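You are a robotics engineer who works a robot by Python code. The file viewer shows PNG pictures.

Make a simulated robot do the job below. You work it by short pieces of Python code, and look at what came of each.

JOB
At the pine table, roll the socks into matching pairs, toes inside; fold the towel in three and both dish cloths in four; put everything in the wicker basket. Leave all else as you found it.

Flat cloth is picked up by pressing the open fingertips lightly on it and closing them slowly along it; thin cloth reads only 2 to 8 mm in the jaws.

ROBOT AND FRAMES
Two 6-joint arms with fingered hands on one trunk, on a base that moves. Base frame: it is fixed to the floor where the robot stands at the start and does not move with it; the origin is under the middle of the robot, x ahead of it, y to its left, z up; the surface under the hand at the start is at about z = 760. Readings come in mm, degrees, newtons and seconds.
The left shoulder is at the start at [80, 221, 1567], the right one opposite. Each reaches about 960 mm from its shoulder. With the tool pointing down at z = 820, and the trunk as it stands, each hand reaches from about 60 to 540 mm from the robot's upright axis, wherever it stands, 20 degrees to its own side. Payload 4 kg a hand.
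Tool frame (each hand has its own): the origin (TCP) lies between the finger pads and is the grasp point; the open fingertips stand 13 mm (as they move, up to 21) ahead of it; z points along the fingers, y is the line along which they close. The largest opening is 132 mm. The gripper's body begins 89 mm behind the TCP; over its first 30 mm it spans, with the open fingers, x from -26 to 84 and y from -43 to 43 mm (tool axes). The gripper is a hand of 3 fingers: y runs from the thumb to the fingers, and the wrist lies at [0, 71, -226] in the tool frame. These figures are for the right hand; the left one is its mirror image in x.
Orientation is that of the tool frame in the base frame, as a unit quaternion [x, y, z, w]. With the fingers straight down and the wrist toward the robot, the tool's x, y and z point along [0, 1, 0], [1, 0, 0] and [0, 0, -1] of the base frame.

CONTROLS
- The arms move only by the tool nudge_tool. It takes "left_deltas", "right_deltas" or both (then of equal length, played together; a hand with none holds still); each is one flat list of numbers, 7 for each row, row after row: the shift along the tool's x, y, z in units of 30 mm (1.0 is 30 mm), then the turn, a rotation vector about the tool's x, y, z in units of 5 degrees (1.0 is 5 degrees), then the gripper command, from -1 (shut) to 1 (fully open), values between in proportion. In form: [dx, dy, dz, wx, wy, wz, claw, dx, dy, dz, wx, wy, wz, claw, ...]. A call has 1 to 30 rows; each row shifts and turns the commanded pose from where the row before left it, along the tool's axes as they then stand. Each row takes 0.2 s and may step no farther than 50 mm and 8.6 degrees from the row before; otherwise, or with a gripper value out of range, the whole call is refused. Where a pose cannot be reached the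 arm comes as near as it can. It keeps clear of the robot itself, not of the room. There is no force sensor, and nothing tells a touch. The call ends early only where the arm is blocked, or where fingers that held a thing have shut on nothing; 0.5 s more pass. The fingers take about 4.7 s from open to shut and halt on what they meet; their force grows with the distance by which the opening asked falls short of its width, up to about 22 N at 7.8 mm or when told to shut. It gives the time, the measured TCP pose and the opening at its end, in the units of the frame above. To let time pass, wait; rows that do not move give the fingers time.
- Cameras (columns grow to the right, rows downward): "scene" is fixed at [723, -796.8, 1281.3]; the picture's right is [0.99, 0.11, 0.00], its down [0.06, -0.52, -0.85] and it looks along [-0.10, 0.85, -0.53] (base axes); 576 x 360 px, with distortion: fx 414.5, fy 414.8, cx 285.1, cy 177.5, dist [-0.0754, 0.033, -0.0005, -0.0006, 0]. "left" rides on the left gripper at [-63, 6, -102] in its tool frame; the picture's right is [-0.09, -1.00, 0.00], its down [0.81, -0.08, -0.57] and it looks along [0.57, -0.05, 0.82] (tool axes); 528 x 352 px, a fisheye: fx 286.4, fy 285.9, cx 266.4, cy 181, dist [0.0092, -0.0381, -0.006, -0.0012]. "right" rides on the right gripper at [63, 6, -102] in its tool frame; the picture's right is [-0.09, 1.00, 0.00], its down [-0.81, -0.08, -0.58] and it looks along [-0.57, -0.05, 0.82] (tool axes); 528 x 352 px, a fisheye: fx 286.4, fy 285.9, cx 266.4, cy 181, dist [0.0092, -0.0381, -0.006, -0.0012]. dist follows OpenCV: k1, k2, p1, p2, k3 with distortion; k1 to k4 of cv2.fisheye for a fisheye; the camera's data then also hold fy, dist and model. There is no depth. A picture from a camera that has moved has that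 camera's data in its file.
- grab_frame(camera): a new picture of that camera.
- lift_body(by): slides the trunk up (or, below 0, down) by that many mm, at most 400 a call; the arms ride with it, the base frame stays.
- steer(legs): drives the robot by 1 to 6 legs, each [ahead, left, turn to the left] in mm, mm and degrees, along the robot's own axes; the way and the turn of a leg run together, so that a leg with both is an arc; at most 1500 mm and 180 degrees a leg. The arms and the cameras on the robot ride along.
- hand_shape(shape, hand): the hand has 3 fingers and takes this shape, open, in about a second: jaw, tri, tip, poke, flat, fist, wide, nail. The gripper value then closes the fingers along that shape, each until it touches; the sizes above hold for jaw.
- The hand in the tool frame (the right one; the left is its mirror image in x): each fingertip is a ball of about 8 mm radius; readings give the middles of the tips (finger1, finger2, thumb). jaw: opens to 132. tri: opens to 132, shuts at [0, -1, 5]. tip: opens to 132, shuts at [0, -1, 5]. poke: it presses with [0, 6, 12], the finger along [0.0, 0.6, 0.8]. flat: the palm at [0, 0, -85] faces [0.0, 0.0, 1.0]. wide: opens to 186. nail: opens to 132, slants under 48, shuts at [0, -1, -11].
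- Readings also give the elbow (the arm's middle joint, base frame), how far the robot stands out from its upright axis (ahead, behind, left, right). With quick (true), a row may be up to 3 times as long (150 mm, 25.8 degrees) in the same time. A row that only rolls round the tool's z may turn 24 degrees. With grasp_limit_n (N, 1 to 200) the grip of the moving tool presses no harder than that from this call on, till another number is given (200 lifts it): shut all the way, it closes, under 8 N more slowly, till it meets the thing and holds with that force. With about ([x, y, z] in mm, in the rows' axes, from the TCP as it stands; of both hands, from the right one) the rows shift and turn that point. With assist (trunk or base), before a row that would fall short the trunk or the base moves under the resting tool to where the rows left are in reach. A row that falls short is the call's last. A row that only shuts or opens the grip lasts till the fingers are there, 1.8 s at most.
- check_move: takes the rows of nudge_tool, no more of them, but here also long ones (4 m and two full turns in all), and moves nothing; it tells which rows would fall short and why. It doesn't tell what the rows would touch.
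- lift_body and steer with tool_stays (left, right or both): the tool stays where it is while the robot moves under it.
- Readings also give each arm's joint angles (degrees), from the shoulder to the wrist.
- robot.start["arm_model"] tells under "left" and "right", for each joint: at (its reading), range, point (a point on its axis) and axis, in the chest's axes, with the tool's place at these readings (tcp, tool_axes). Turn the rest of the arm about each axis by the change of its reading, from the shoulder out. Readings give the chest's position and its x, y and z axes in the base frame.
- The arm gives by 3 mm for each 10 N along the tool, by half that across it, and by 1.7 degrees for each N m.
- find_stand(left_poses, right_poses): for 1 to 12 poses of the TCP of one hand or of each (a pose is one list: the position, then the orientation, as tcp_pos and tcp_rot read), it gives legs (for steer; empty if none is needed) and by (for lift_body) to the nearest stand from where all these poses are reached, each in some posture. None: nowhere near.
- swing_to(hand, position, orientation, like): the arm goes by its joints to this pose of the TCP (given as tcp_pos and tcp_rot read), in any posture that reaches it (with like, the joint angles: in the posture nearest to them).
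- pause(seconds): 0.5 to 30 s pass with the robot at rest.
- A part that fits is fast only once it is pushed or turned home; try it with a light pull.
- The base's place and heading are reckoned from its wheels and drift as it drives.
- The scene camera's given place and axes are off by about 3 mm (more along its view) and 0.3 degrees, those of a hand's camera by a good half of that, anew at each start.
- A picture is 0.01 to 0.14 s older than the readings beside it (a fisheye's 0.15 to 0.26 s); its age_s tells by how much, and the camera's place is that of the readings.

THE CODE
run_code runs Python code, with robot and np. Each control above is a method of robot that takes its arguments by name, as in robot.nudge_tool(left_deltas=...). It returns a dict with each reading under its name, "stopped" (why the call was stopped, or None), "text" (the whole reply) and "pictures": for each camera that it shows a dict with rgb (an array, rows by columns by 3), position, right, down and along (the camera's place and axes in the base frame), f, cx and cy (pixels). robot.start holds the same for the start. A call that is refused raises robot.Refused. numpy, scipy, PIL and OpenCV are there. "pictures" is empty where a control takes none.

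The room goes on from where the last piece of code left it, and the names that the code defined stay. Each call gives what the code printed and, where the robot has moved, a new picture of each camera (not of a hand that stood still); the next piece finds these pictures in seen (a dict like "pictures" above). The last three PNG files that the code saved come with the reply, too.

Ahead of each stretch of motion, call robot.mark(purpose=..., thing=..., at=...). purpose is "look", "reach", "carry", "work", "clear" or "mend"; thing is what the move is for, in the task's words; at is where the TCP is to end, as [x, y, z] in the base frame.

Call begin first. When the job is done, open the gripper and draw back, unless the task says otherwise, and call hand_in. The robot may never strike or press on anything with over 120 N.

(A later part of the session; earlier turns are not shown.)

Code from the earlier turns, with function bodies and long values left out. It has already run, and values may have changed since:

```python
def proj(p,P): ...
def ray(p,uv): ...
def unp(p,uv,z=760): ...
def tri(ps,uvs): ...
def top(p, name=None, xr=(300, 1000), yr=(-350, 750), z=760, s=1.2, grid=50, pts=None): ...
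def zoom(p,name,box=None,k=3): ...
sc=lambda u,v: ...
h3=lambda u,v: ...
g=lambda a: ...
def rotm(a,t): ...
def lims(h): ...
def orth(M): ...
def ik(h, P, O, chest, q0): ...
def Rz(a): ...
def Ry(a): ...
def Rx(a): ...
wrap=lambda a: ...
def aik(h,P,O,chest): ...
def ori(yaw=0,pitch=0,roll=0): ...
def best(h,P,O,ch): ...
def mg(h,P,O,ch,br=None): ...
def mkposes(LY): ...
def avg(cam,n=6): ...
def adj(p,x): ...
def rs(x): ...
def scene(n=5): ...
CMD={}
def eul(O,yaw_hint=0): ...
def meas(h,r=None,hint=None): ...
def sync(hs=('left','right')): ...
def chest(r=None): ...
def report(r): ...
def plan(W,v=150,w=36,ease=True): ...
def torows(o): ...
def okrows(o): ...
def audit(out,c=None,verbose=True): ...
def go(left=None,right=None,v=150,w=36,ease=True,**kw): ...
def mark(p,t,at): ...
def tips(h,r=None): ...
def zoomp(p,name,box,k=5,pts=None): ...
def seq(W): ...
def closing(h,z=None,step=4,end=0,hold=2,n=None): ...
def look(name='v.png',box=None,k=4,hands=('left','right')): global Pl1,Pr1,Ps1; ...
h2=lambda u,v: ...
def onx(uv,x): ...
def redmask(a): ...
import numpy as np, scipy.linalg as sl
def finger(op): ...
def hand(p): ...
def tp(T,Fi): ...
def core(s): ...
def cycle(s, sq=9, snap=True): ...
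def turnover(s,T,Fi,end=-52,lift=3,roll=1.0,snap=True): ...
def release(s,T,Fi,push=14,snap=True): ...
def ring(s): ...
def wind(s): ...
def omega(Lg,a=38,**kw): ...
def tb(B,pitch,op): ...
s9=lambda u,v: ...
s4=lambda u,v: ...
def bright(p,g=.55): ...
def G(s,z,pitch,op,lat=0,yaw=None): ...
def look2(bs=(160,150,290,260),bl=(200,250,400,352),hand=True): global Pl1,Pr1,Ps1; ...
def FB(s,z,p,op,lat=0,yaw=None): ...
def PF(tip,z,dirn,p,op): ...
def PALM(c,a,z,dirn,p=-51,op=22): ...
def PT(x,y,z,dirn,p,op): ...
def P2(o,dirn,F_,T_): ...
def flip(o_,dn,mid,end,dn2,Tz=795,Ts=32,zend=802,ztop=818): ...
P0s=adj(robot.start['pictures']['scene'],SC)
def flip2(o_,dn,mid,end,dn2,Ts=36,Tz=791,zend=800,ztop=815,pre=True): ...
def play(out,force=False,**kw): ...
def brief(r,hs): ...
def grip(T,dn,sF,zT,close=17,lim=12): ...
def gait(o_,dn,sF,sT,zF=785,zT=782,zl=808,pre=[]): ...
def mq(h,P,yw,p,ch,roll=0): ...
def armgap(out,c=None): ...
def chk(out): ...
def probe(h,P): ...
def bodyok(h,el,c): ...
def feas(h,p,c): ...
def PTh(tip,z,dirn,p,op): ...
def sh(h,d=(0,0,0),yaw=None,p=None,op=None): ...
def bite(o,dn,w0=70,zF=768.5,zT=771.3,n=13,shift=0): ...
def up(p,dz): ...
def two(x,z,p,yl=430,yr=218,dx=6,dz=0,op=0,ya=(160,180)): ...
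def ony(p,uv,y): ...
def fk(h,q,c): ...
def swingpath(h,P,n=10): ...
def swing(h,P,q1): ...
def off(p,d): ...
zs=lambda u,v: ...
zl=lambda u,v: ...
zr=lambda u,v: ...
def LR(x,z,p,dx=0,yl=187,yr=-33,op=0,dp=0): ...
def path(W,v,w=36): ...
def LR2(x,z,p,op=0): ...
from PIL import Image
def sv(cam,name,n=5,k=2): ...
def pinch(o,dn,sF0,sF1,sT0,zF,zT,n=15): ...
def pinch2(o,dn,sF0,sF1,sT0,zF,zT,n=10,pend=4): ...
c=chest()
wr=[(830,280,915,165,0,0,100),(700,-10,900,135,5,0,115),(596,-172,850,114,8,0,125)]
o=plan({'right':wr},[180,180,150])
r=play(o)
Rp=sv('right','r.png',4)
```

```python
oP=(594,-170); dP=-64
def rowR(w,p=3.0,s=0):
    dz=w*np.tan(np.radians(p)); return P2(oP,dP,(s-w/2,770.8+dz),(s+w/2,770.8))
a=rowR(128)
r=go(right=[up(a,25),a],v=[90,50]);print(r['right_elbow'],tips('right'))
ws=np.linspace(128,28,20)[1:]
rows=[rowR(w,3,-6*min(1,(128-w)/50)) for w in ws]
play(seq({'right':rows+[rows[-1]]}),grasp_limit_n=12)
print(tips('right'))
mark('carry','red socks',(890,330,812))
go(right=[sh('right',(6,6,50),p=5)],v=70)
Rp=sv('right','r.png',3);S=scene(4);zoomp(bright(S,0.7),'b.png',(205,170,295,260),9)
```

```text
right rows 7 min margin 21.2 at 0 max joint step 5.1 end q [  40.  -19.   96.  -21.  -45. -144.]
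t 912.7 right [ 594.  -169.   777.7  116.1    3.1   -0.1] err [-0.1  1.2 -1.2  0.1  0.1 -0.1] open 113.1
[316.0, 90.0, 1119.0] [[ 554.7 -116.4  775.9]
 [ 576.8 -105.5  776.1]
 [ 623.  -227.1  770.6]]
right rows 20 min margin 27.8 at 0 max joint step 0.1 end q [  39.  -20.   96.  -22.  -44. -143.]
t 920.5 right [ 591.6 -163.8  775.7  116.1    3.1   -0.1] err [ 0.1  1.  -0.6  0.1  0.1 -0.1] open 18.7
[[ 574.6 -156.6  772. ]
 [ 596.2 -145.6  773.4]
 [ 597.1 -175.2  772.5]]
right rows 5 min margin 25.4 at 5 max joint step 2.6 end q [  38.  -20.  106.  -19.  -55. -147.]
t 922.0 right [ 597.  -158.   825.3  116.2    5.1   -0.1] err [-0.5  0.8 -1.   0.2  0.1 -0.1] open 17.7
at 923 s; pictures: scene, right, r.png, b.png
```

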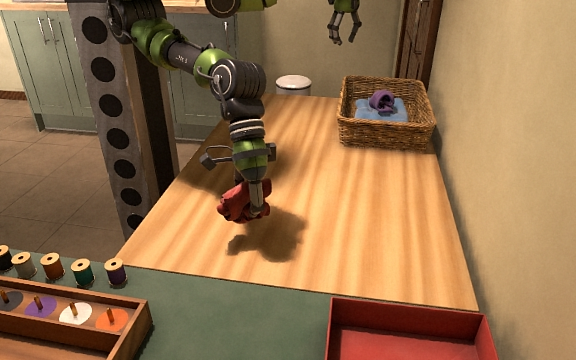

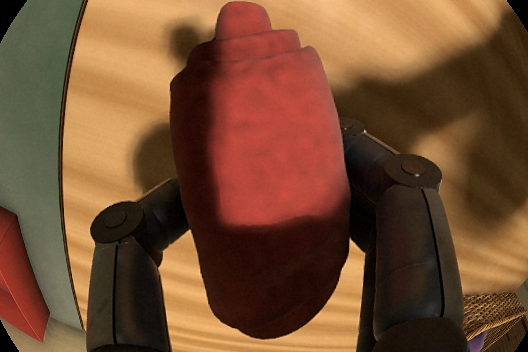

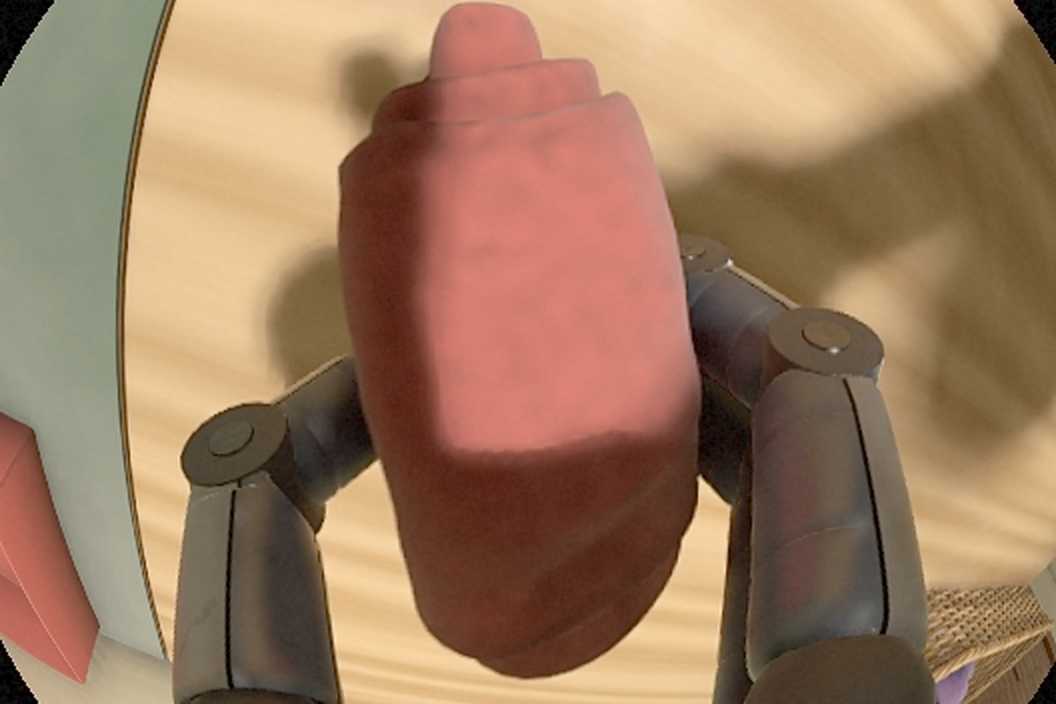

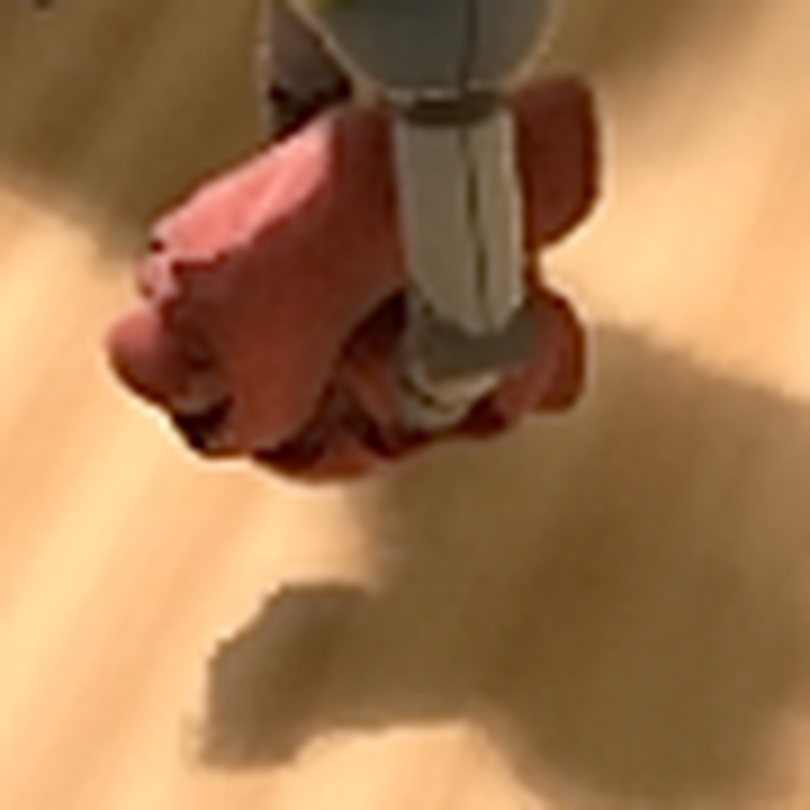

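```python
op=CMD['right'][6]
wr=[(650,-80,885,128,5,0,op),(770,150,905,158,3,0,op),(870,310,895,177,3,0,op),(895,337,860,180,3,0,op),(895,338,822,180,3,0,op)]
o=plan({'right':wr},[140,160,150,100,60]);print(armgap(o))
play(o)
Rp=sv('right','r.png',3);Lp=sv('left','l.png',3);S=scene(4);zoomp(bright(S),'a.png',(320,50,450,160),7)
```

```text
294
right rows 26 min margin 25.4 at 0 max joint step 7.7 end q [ -33.   32.   40.  -29.  -44. -130.]
t 929.9 right [894.8 338.1 822.3 180.    3.   -0.1] err [-0.2  0.1  0.3  0.  -0.  -0.1] open 10.4
at 931 s; pictures: scene, right, r.png, l.png, a.png
```

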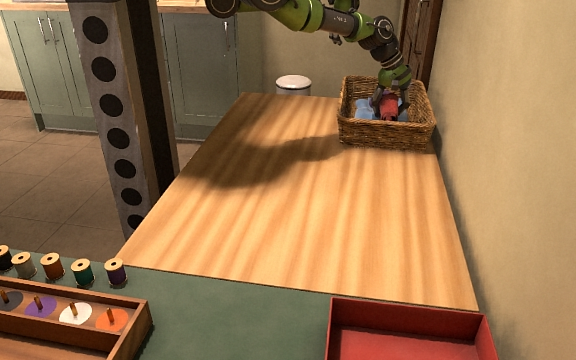

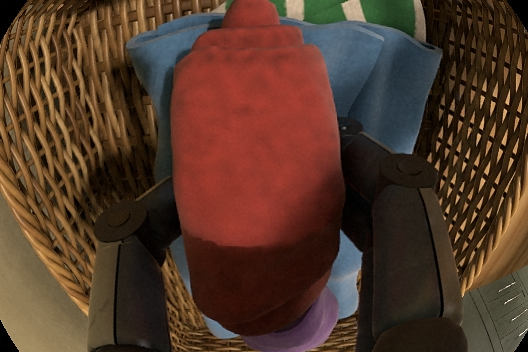

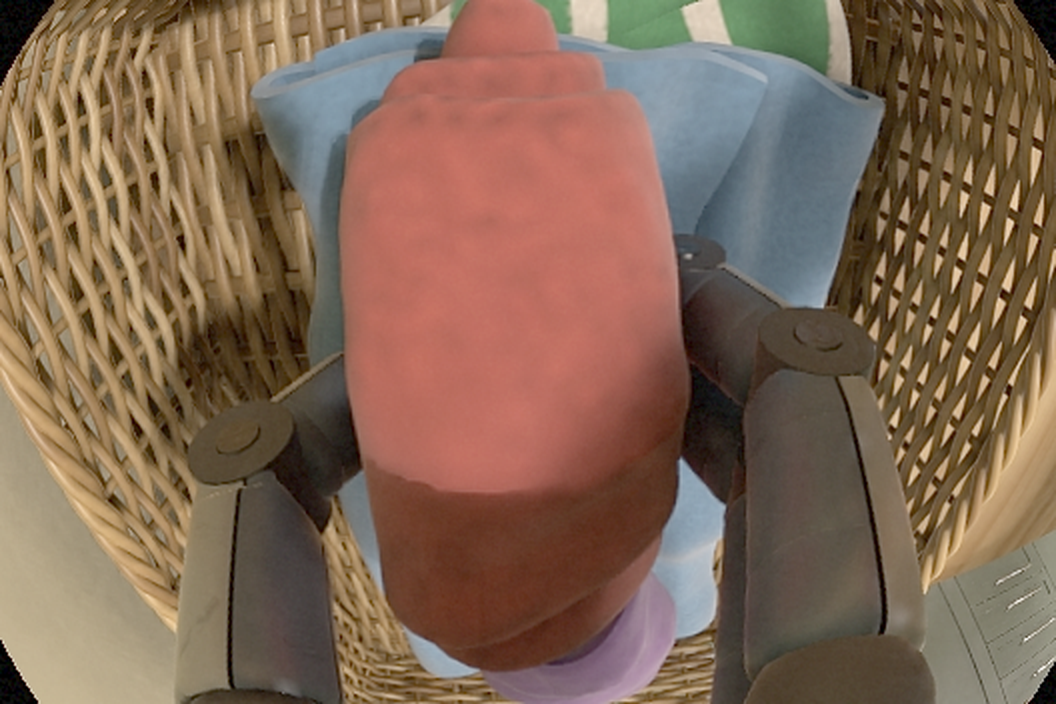

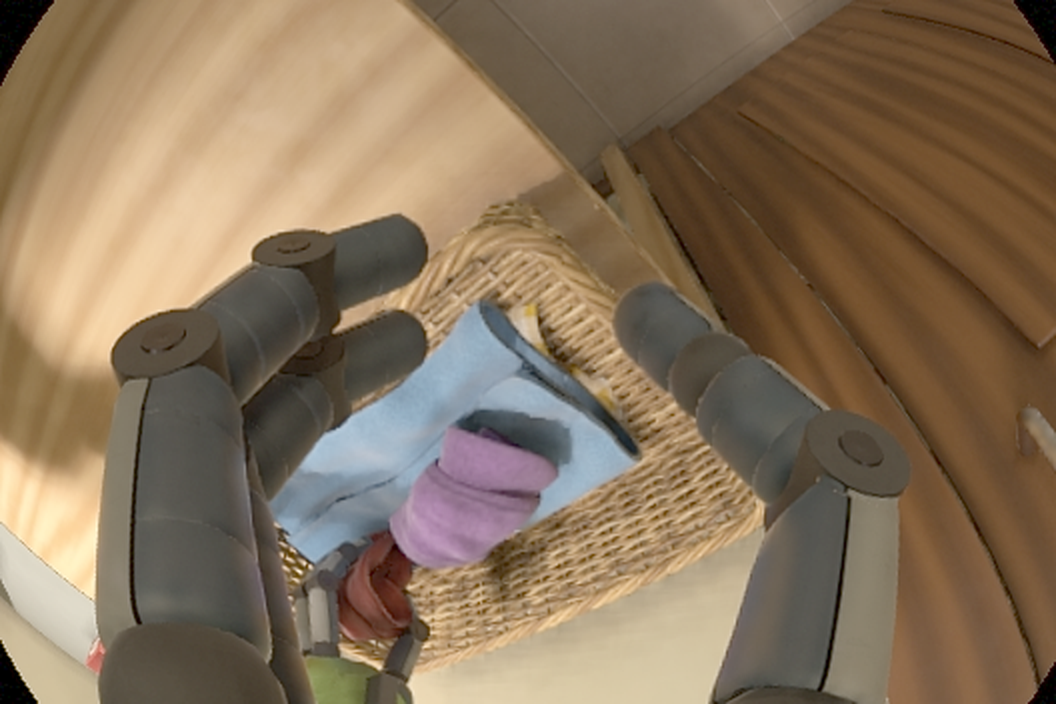

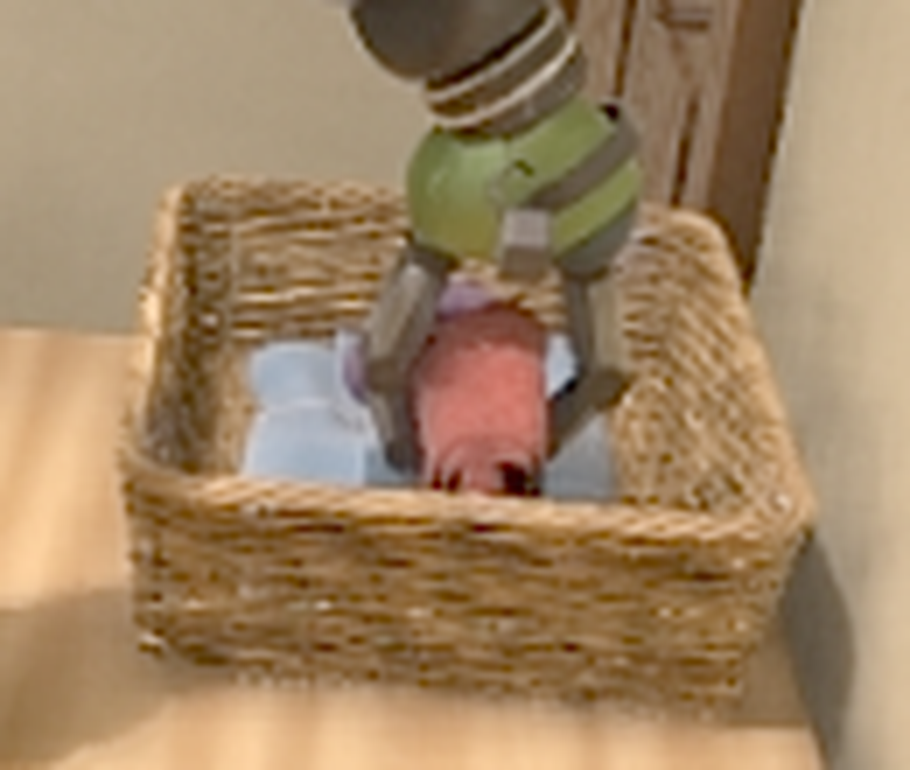

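```python
print(CMD)
import inspect
o=plan({'right':[(895,338,811,180,2,0,12)]},30)
print(audit(o))
S=scene(3)
zoomp(bright(S),'a.png',(320,50,450,160),7)
sv('right','r.png',3)
```

```text
{'left': array([ 763.5,  638.8,  965. , -140.1,    0. ,    0. ,   40. ]), 'right': array([895., 338., 822., 180.,   3.,   0.,  12.])}
right rows 3 min margin 26.0 at 3 max joint step 1.7 end q [ -33.   32.   38.  -31.  -41. -128.]
25.963655049461863
at 931 s; pictures: a.png, r.png
```

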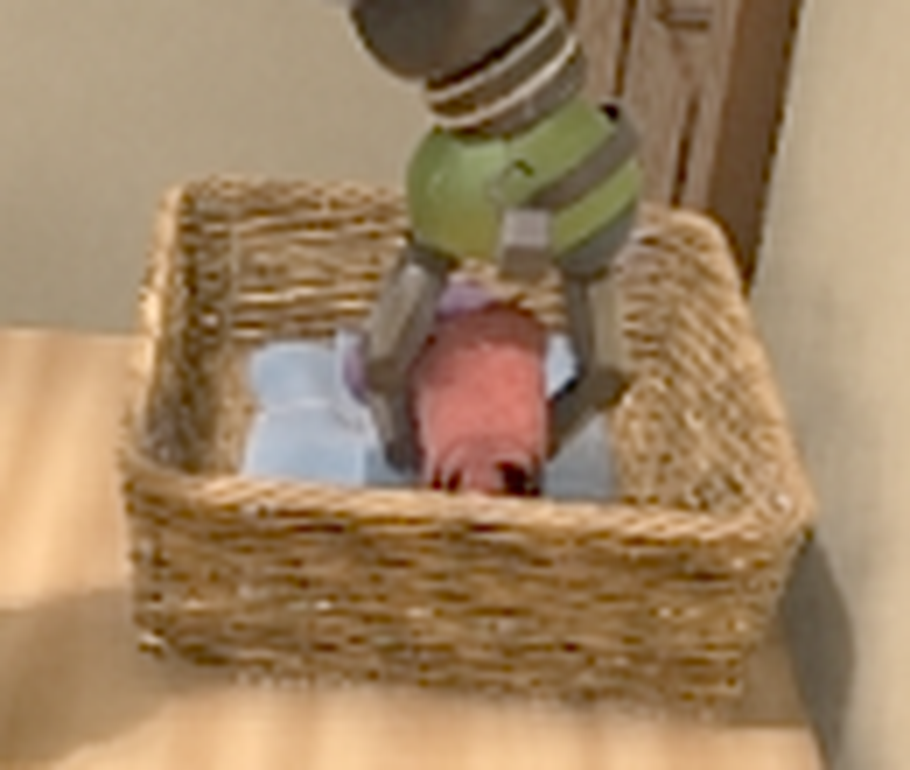

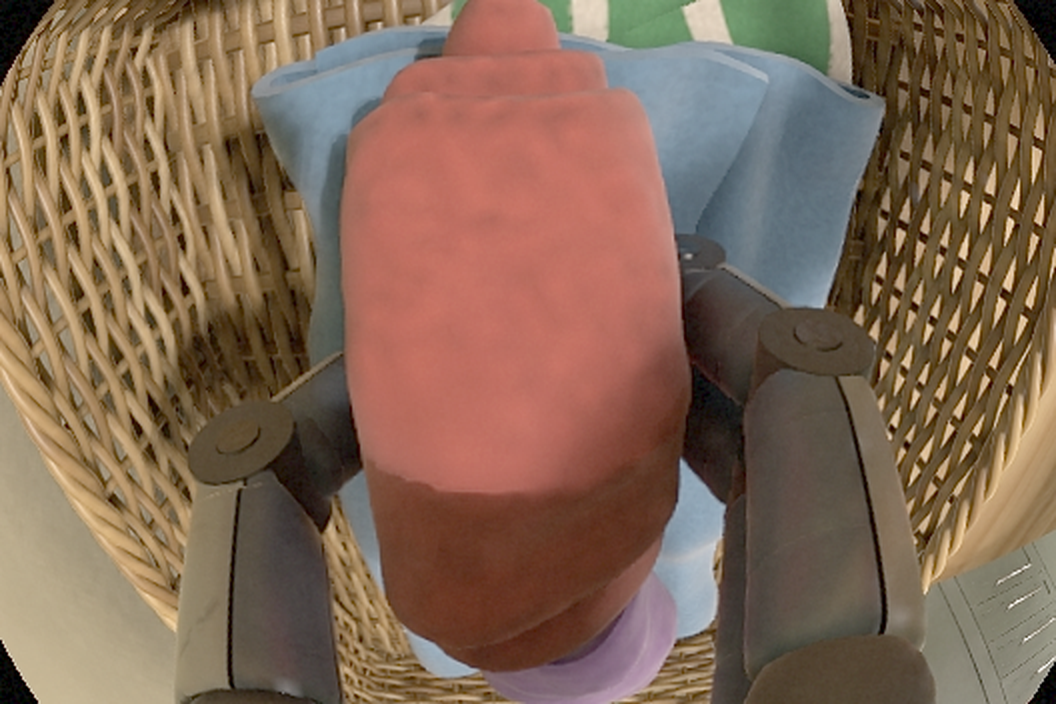

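```python
mark('carry','red socks',(895,338,811))
go(right=[(895,338,811,180,2,0,12)],v=30)
mark('clear','red socks',(898,338,819))
o=plan({'right':[(897,338,812,180,2,0,45),(898,338,819,180,0,0,92)]},30)
print(audit(o))
r=play(o)
S=scene(3)
zoomp(bright(S),'a.png',(320,50,450,160),7)
sv('right','r.png',3)
```

```text
right rows 3 min margin 26.0 at 3 max joint step 1.7 end q [ -33.   32.   38.  -31.  -41. -128.]
t 931.8 right [895.3 338.7 811.2 180.2   2.   -0.2] err [ 0.3  0.7  0.2  0.2  0.  -0.2] open 10.4
right rows 17 min margin 25.5 at 6 max joint step 0.8 end q [ -33.   30.   42.  -32.  -43. -127.]
25.5105793236541
right rows 17 min margin 25.5 at 6 max joint step 0.8 end q [ -33.   30.   42.  -32.  -43. -127.]
t 937.0 right [898.3 338.8 818.9 180.    0.2  -0.2] err [ 0.3  0.8 -0.1  0.   0.2 -0.2] open 92.6
at 937 s; pictures: scene, right, a.png, r.png
```

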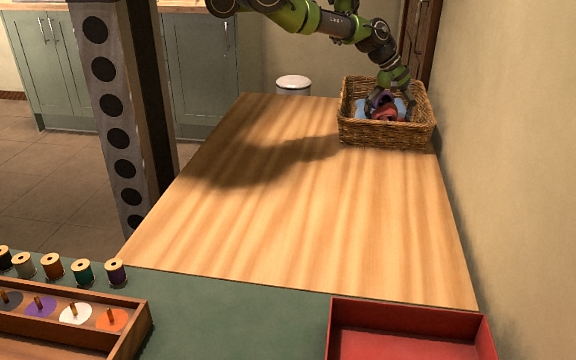

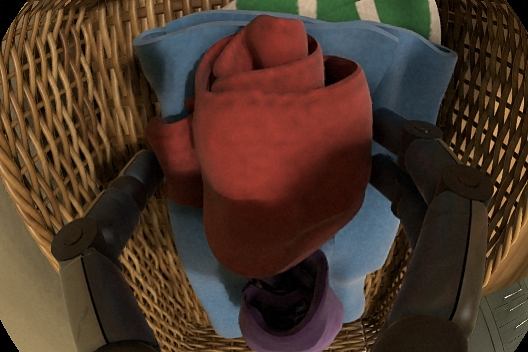

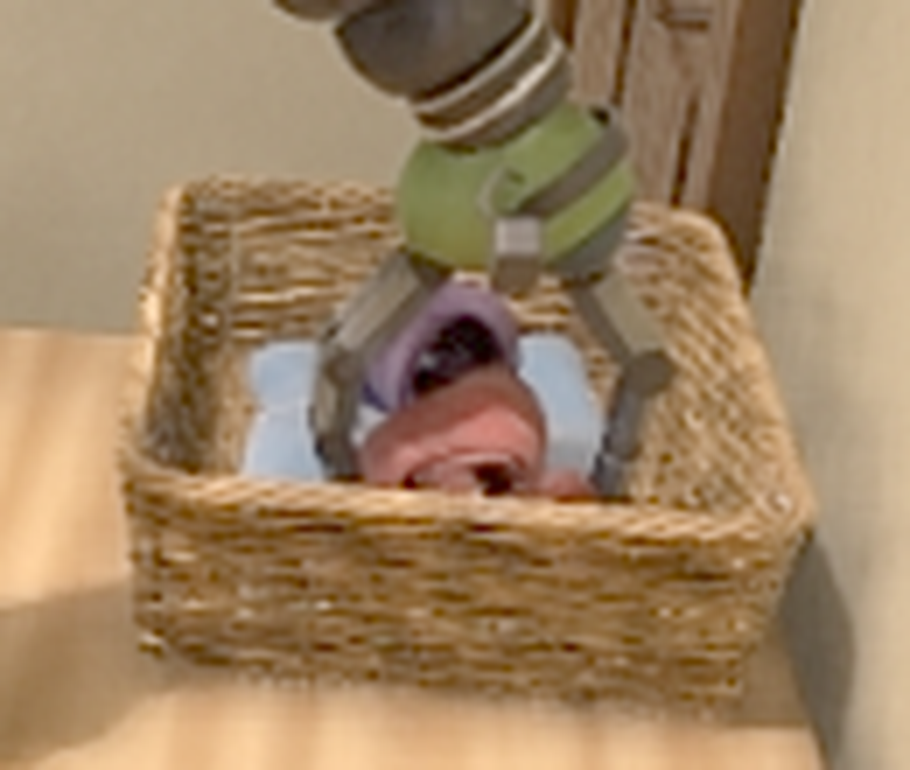

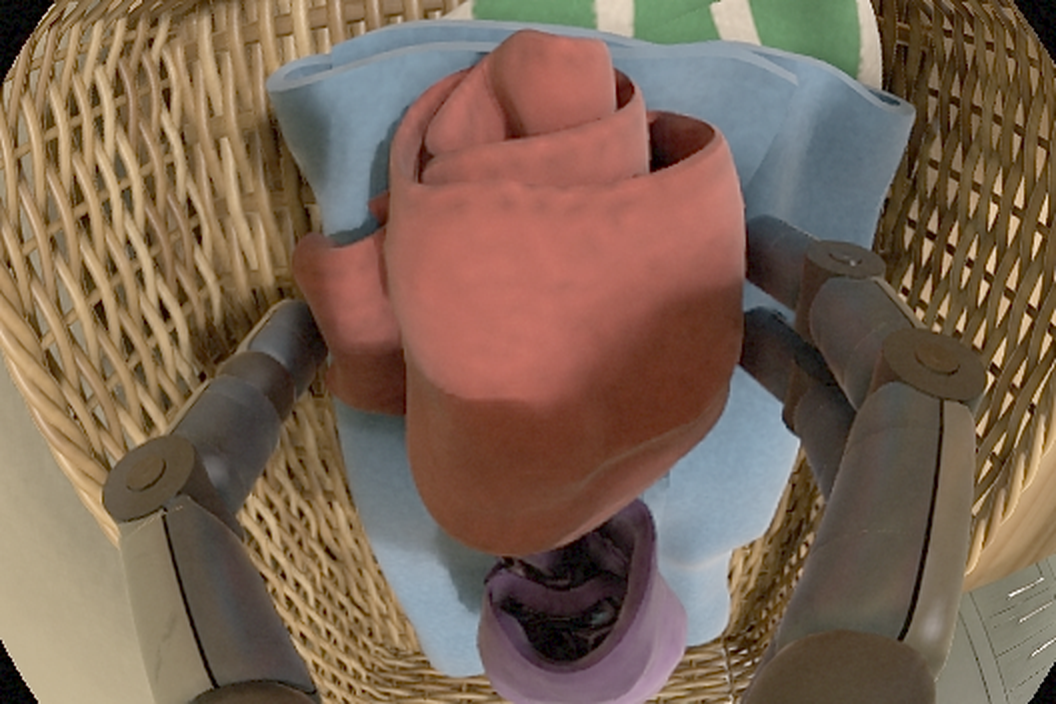

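```python
mark('clear','red socks',(880,338,920))
o=plan({'right':[(896,338,826,180,0,0,112),(894,338,870,180,0,0,116),(880,338,920,180,0,0,116)]},70)
m=audit(o)
if m>3:
    r=play(o)
S=scene(3)
zoomp(bright(S),'a.png',(320,50,450,160),7)
sv('right','r.png',3)
```

```text
right rows 12 min margin 30.5 at 0 max joint step 4.8 end q [ -35.   22.   72.  -25.  -62. -139.]
right rows 12 min margin 30.5 at 0 max joint step 4.8 end q [ -35.   22.   72.  -25.  -62. -139.]
t 940.2 right [879.6 338.6 920.2 180.    0.1  -0.2] err [-0.4  0.6  0.2  0.   0.1 -0.2] open 116.0
at 940 s; pictures: scene, right, a.png, r.png
```

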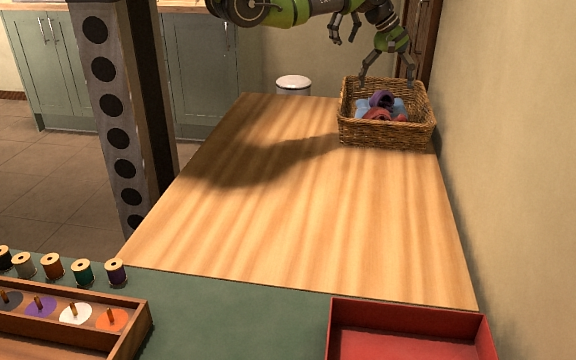

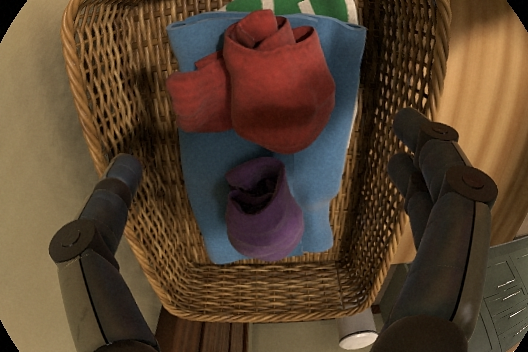

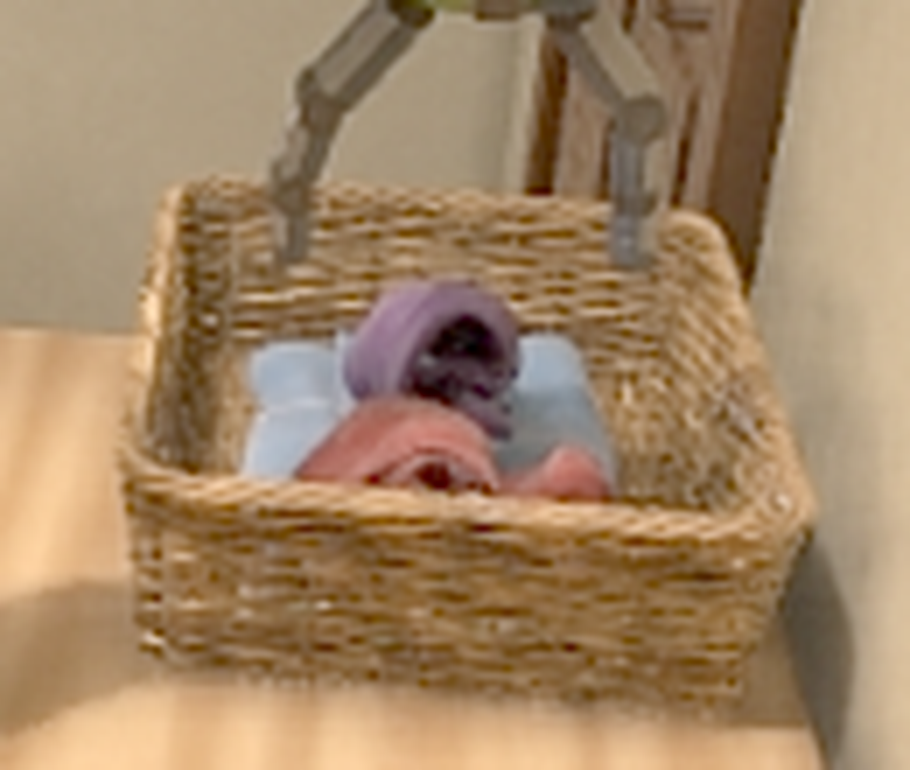

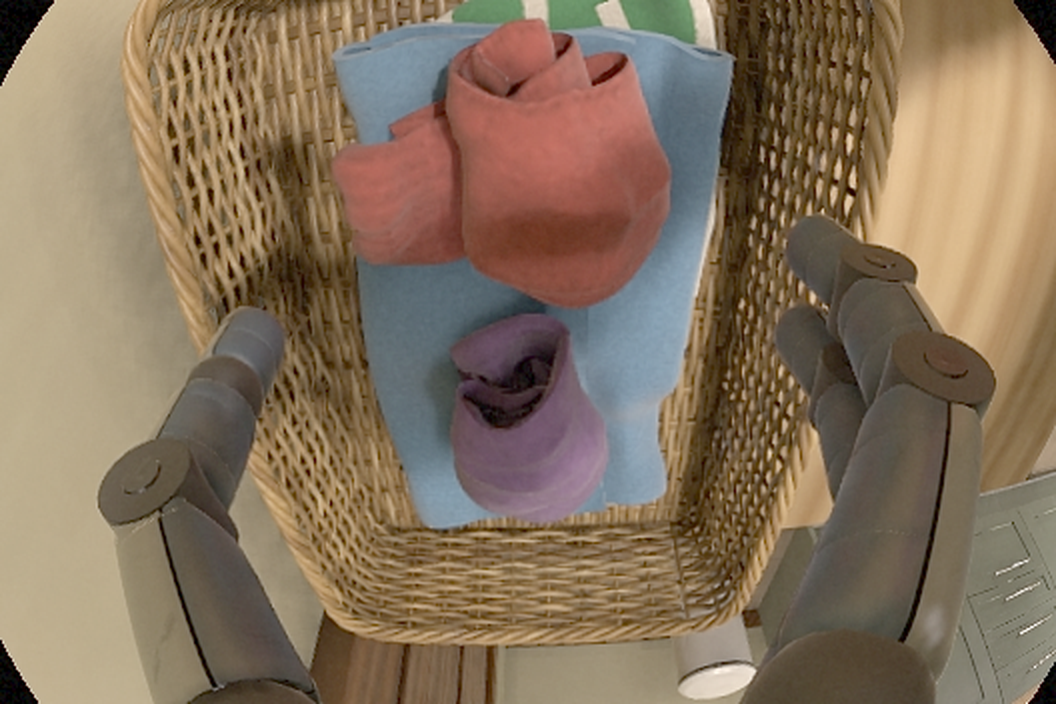

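```python
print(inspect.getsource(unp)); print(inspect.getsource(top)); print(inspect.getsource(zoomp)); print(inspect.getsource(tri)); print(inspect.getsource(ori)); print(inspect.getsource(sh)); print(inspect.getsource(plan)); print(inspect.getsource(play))
R=avg('right',8)
zoomp(bright(R),'a.png',(150,0,380,170),5)
L=sv('left','l.png',5)
for nm,(u,v,z) in dict(tail1=(167,78,815),tail2=(178,128,810),rollL=(226,80,825),rollR=(334,95,825),tip=(265,10,830),heel=(290,152,830),tailin=(197,62,810)).items():
    print(nm,np.round(unp(R,u,v,z)))
```

```text
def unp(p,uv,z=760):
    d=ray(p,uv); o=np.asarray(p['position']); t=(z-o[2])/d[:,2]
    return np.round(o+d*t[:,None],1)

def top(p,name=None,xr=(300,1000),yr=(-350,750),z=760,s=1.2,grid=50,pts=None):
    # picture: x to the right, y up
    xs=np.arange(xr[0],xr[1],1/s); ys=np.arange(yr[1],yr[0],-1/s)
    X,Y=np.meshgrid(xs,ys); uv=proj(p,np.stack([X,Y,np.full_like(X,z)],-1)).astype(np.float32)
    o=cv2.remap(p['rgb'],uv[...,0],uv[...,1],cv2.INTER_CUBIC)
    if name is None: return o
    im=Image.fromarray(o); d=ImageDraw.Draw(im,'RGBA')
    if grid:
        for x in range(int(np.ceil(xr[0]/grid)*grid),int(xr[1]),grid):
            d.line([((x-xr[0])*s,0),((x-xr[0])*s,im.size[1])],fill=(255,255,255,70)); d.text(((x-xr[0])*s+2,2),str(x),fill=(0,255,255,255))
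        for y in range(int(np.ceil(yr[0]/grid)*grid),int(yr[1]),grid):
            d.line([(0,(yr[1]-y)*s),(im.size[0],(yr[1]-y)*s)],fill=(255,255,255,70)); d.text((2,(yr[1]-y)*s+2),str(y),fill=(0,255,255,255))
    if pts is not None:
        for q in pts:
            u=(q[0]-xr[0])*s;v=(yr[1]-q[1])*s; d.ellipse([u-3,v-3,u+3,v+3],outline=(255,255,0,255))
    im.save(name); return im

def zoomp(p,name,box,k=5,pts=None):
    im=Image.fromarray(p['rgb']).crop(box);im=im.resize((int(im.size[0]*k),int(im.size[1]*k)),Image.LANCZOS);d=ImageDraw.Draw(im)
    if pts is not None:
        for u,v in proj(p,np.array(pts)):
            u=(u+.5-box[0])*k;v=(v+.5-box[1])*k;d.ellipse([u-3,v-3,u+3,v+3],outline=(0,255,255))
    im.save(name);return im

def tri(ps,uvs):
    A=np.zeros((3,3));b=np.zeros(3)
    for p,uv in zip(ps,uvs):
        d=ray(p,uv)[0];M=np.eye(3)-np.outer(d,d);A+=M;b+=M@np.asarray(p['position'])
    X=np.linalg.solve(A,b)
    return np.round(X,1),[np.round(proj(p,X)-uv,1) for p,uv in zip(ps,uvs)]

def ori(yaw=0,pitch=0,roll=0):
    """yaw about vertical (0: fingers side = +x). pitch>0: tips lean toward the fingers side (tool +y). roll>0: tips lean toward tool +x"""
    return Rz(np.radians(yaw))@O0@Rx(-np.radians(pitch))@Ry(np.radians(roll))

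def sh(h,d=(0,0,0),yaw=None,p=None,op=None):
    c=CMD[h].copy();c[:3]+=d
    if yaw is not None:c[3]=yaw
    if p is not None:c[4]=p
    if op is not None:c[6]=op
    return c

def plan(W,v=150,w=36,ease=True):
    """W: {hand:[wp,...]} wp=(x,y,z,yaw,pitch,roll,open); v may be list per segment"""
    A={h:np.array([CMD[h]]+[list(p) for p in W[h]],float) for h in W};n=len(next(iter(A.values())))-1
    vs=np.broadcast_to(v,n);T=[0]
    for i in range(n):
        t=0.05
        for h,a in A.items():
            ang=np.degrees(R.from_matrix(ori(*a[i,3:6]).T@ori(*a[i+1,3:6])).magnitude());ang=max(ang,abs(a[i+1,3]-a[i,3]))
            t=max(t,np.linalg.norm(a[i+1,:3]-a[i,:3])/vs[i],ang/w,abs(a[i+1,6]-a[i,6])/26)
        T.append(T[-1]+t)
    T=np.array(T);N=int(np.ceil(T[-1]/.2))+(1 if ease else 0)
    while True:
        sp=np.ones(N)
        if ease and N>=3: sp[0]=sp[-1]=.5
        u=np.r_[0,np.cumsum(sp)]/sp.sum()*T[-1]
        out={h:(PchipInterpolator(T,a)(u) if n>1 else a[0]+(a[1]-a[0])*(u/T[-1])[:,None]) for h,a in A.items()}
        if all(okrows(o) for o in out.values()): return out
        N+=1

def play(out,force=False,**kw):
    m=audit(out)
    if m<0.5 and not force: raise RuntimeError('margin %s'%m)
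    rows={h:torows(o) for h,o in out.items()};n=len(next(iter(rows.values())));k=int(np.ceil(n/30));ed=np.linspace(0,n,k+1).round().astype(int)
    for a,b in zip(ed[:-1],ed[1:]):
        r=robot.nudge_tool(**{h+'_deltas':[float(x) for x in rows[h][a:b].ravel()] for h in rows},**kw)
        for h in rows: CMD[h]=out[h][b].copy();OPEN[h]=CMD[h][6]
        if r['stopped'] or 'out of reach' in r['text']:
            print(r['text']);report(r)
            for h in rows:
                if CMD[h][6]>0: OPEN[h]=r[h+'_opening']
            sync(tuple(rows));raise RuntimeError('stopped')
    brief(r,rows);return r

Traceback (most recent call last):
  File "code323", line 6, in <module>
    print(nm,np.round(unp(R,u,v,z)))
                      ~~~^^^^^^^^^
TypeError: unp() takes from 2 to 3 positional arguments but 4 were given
at 940 s; pictures: a.png, l.png
```

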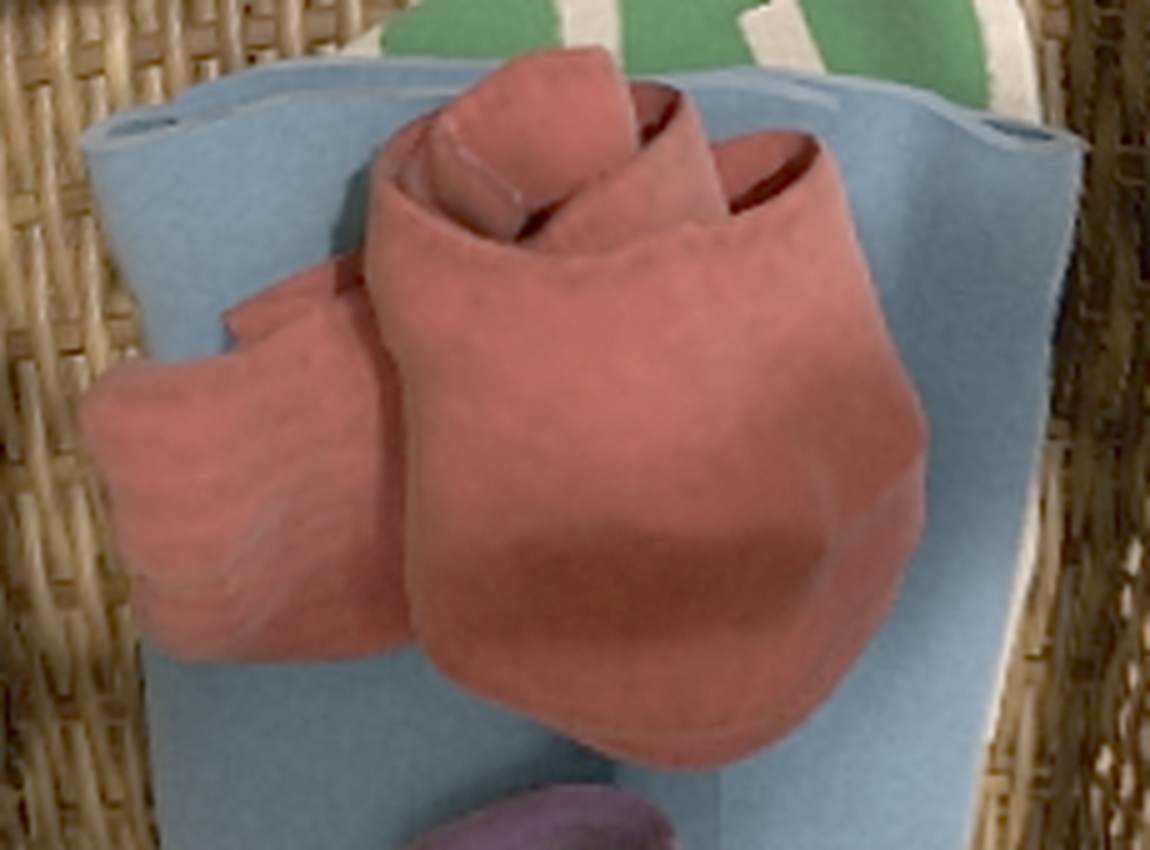

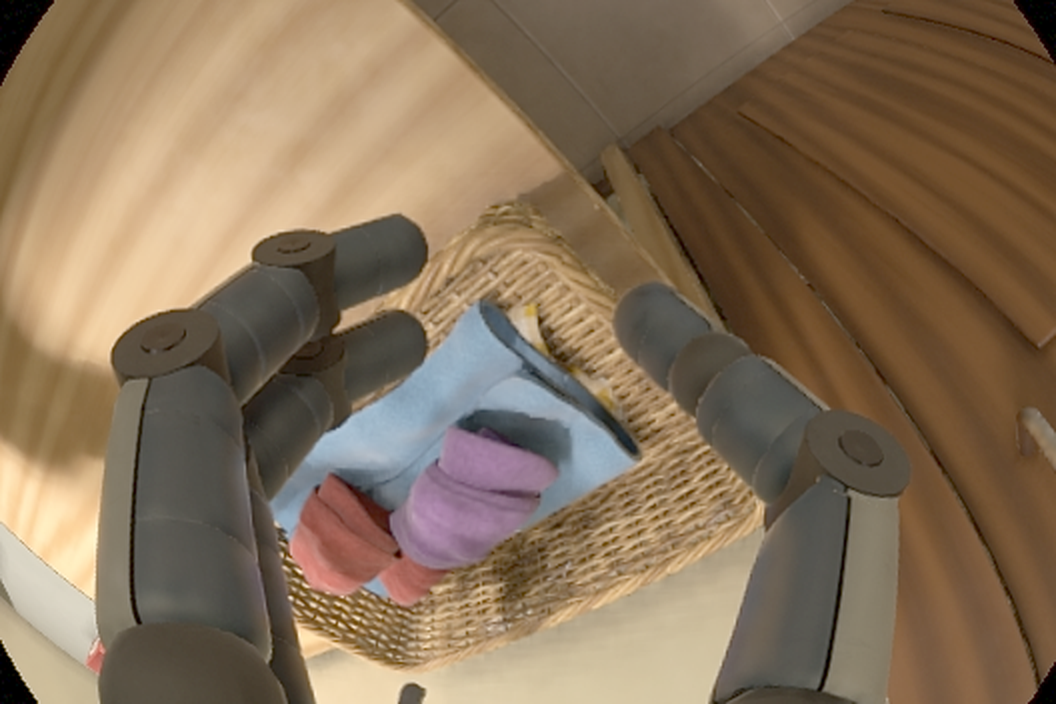

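```python
from scipy.spatial.transform import Rotation as R
import types
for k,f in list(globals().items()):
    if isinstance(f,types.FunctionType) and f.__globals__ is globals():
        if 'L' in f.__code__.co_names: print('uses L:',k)
print(CMD)
PR=avg('right',8); PL=avg('left',8); PS=scene(5)
for nm,(u,v,z) in dict(tail1=(167,78,815),tail2=(178,128,810),rollL=(226,80,825),rollR=(334,95,825),tip=(265,10,830),heel=(290,152,830),tailin=(197,62,810)).items():
    print(nm,np.round(unp(PR,[(u,v)],z)))
top(bright(PR),'a.png',(780,1010),(240,560),z=822,s=3.2,grid=20)
zoomp(bright(PL),'l.png',(130,190,300,320),6)
zoomp(bright(PS),'s.png',(350,80,420,130),12)
```

```text
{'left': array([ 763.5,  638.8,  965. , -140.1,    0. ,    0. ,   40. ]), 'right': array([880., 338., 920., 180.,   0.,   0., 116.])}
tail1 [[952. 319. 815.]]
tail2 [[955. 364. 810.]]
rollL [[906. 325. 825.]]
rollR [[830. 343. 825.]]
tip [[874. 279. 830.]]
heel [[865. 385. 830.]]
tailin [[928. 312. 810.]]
at 940 s; pictures: a.png, l.png, s.png
```

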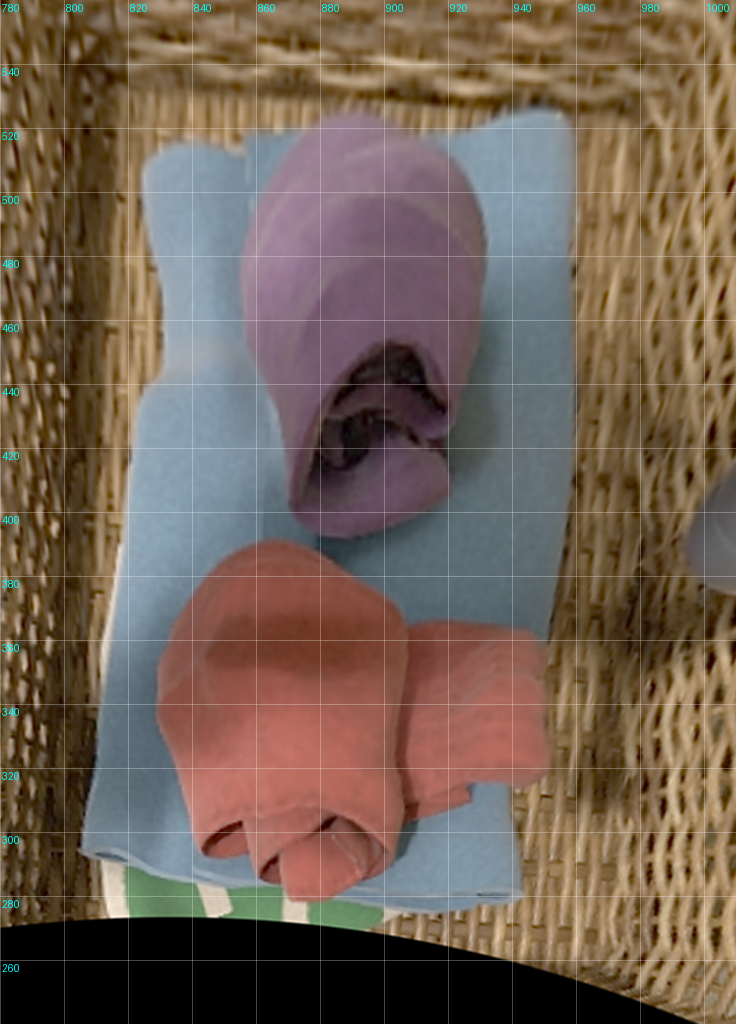

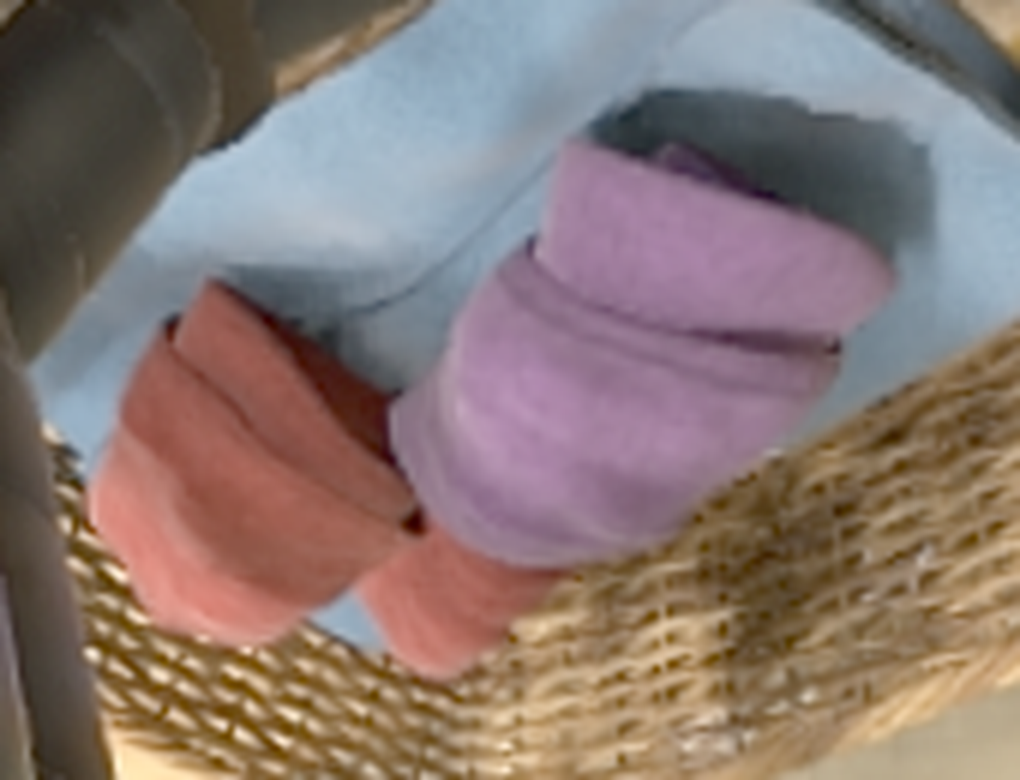

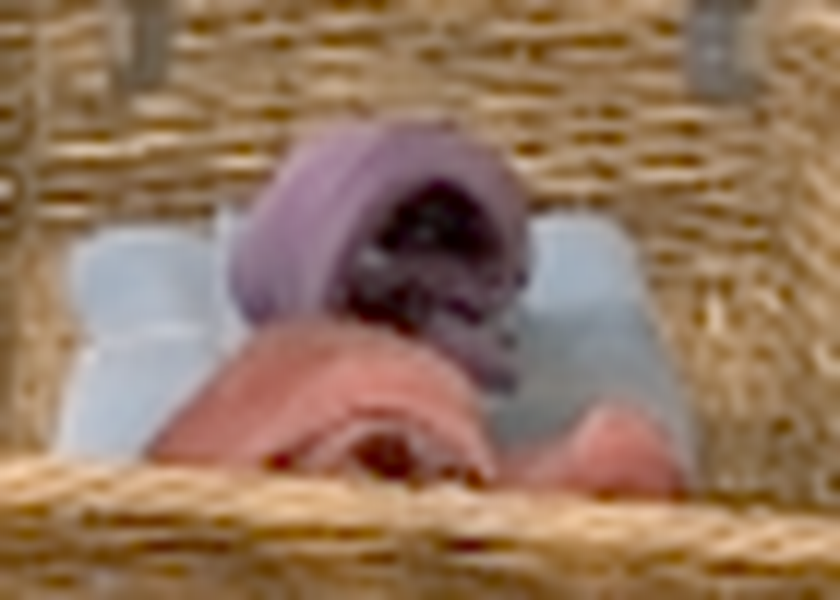

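```python
import os,time
pics=[]
for k,v in list(globals().items()):
    if isinstance(v,dict) and 'rgb' in v and 'position' in v:
        a=v['rgb'].astype(float); red=((a[...,0]>1.9*a[...,1])&(a[...,0]>1.9*a[...,2])&(a[...,0]>70)&(np.abs(a[...,1]-a[...,2])<14)).sum()
        pics.append((k,np.round(v['position']),v['rgb'].shape,int(red)))
for p in pics: print(p)
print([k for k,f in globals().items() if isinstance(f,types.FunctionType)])
for f in sorted([f for f in os.listdir('.') if f.endswith('.png')],key=os.path.getmtime): print(f,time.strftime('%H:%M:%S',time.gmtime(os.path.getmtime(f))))
```

```text
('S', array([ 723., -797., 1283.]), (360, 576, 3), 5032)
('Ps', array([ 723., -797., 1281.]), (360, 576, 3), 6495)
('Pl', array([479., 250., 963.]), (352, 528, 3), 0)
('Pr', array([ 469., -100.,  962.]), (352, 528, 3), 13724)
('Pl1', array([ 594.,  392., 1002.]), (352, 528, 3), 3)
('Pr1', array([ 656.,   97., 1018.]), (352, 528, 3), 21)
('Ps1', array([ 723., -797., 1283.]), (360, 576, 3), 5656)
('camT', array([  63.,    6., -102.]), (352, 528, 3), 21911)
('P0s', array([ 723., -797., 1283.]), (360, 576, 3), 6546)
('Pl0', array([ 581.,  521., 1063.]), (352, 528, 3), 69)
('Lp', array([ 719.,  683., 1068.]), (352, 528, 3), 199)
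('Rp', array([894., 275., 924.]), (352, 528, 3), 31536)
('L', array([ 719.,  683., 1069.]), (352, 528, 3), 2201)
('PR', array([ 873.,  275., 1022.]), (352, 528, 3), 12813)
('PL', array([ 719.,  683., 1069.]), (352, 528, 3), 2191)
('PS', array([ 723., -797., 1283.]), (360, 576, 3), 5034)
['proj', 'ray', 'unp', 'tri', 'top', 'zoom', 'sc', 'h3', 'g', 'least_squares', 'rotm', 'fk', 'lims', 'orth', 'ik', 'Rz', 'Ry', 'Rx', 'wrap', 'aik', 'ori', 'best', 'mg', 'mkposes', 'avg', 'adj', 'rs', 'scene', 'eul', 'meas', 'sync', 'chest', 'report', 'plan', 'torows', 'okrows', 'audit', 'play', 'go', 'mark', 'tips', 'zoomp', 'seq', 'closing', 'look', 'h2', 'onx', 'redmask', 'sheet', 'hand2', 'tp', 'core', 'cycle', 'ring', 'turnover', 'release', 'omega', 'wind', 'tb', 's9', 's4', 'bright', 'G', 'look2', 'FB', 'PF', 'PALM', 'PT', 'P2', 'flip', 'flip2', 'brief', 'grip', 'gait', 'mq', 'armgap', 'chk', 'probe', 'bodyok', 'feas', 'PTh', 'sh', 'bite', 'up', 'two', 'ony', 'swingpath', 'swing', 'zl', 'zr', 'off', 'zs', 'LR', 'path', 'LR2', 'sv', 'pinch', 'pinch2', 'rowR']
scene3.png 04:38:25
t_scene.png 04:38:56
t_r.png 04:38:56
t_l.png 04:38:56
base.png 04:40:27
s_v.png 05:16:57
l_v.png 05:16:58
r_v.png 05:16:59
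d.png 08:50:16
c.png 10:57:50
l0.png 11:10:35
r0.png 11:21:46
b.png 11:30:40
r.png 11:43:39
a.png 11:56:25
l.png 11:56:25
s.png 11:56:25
at 940 s; pictures: none, as the robot has not moved
```

```python
ims=[Image.open(f).convert('RGB') for f in ('b.png','r0.png','c.png')]
ims=[i.resize((int(i.size[0]*500/i.size[1]),500)) for i in ims]
W_=sum(i.size[0] for i in ims); sh_=Image.new('RGB',(W_,500)); x_=0
for i in ims: sh_.paste(i,(x_,0)); x_+=i.size[0]
sh_.save('a.png')
top(bright(P0s),'s.png',(350,1000),(-350,700),z=762,s=1.0)
```

```text
at 940 s; pictures: a.png, s.png
```

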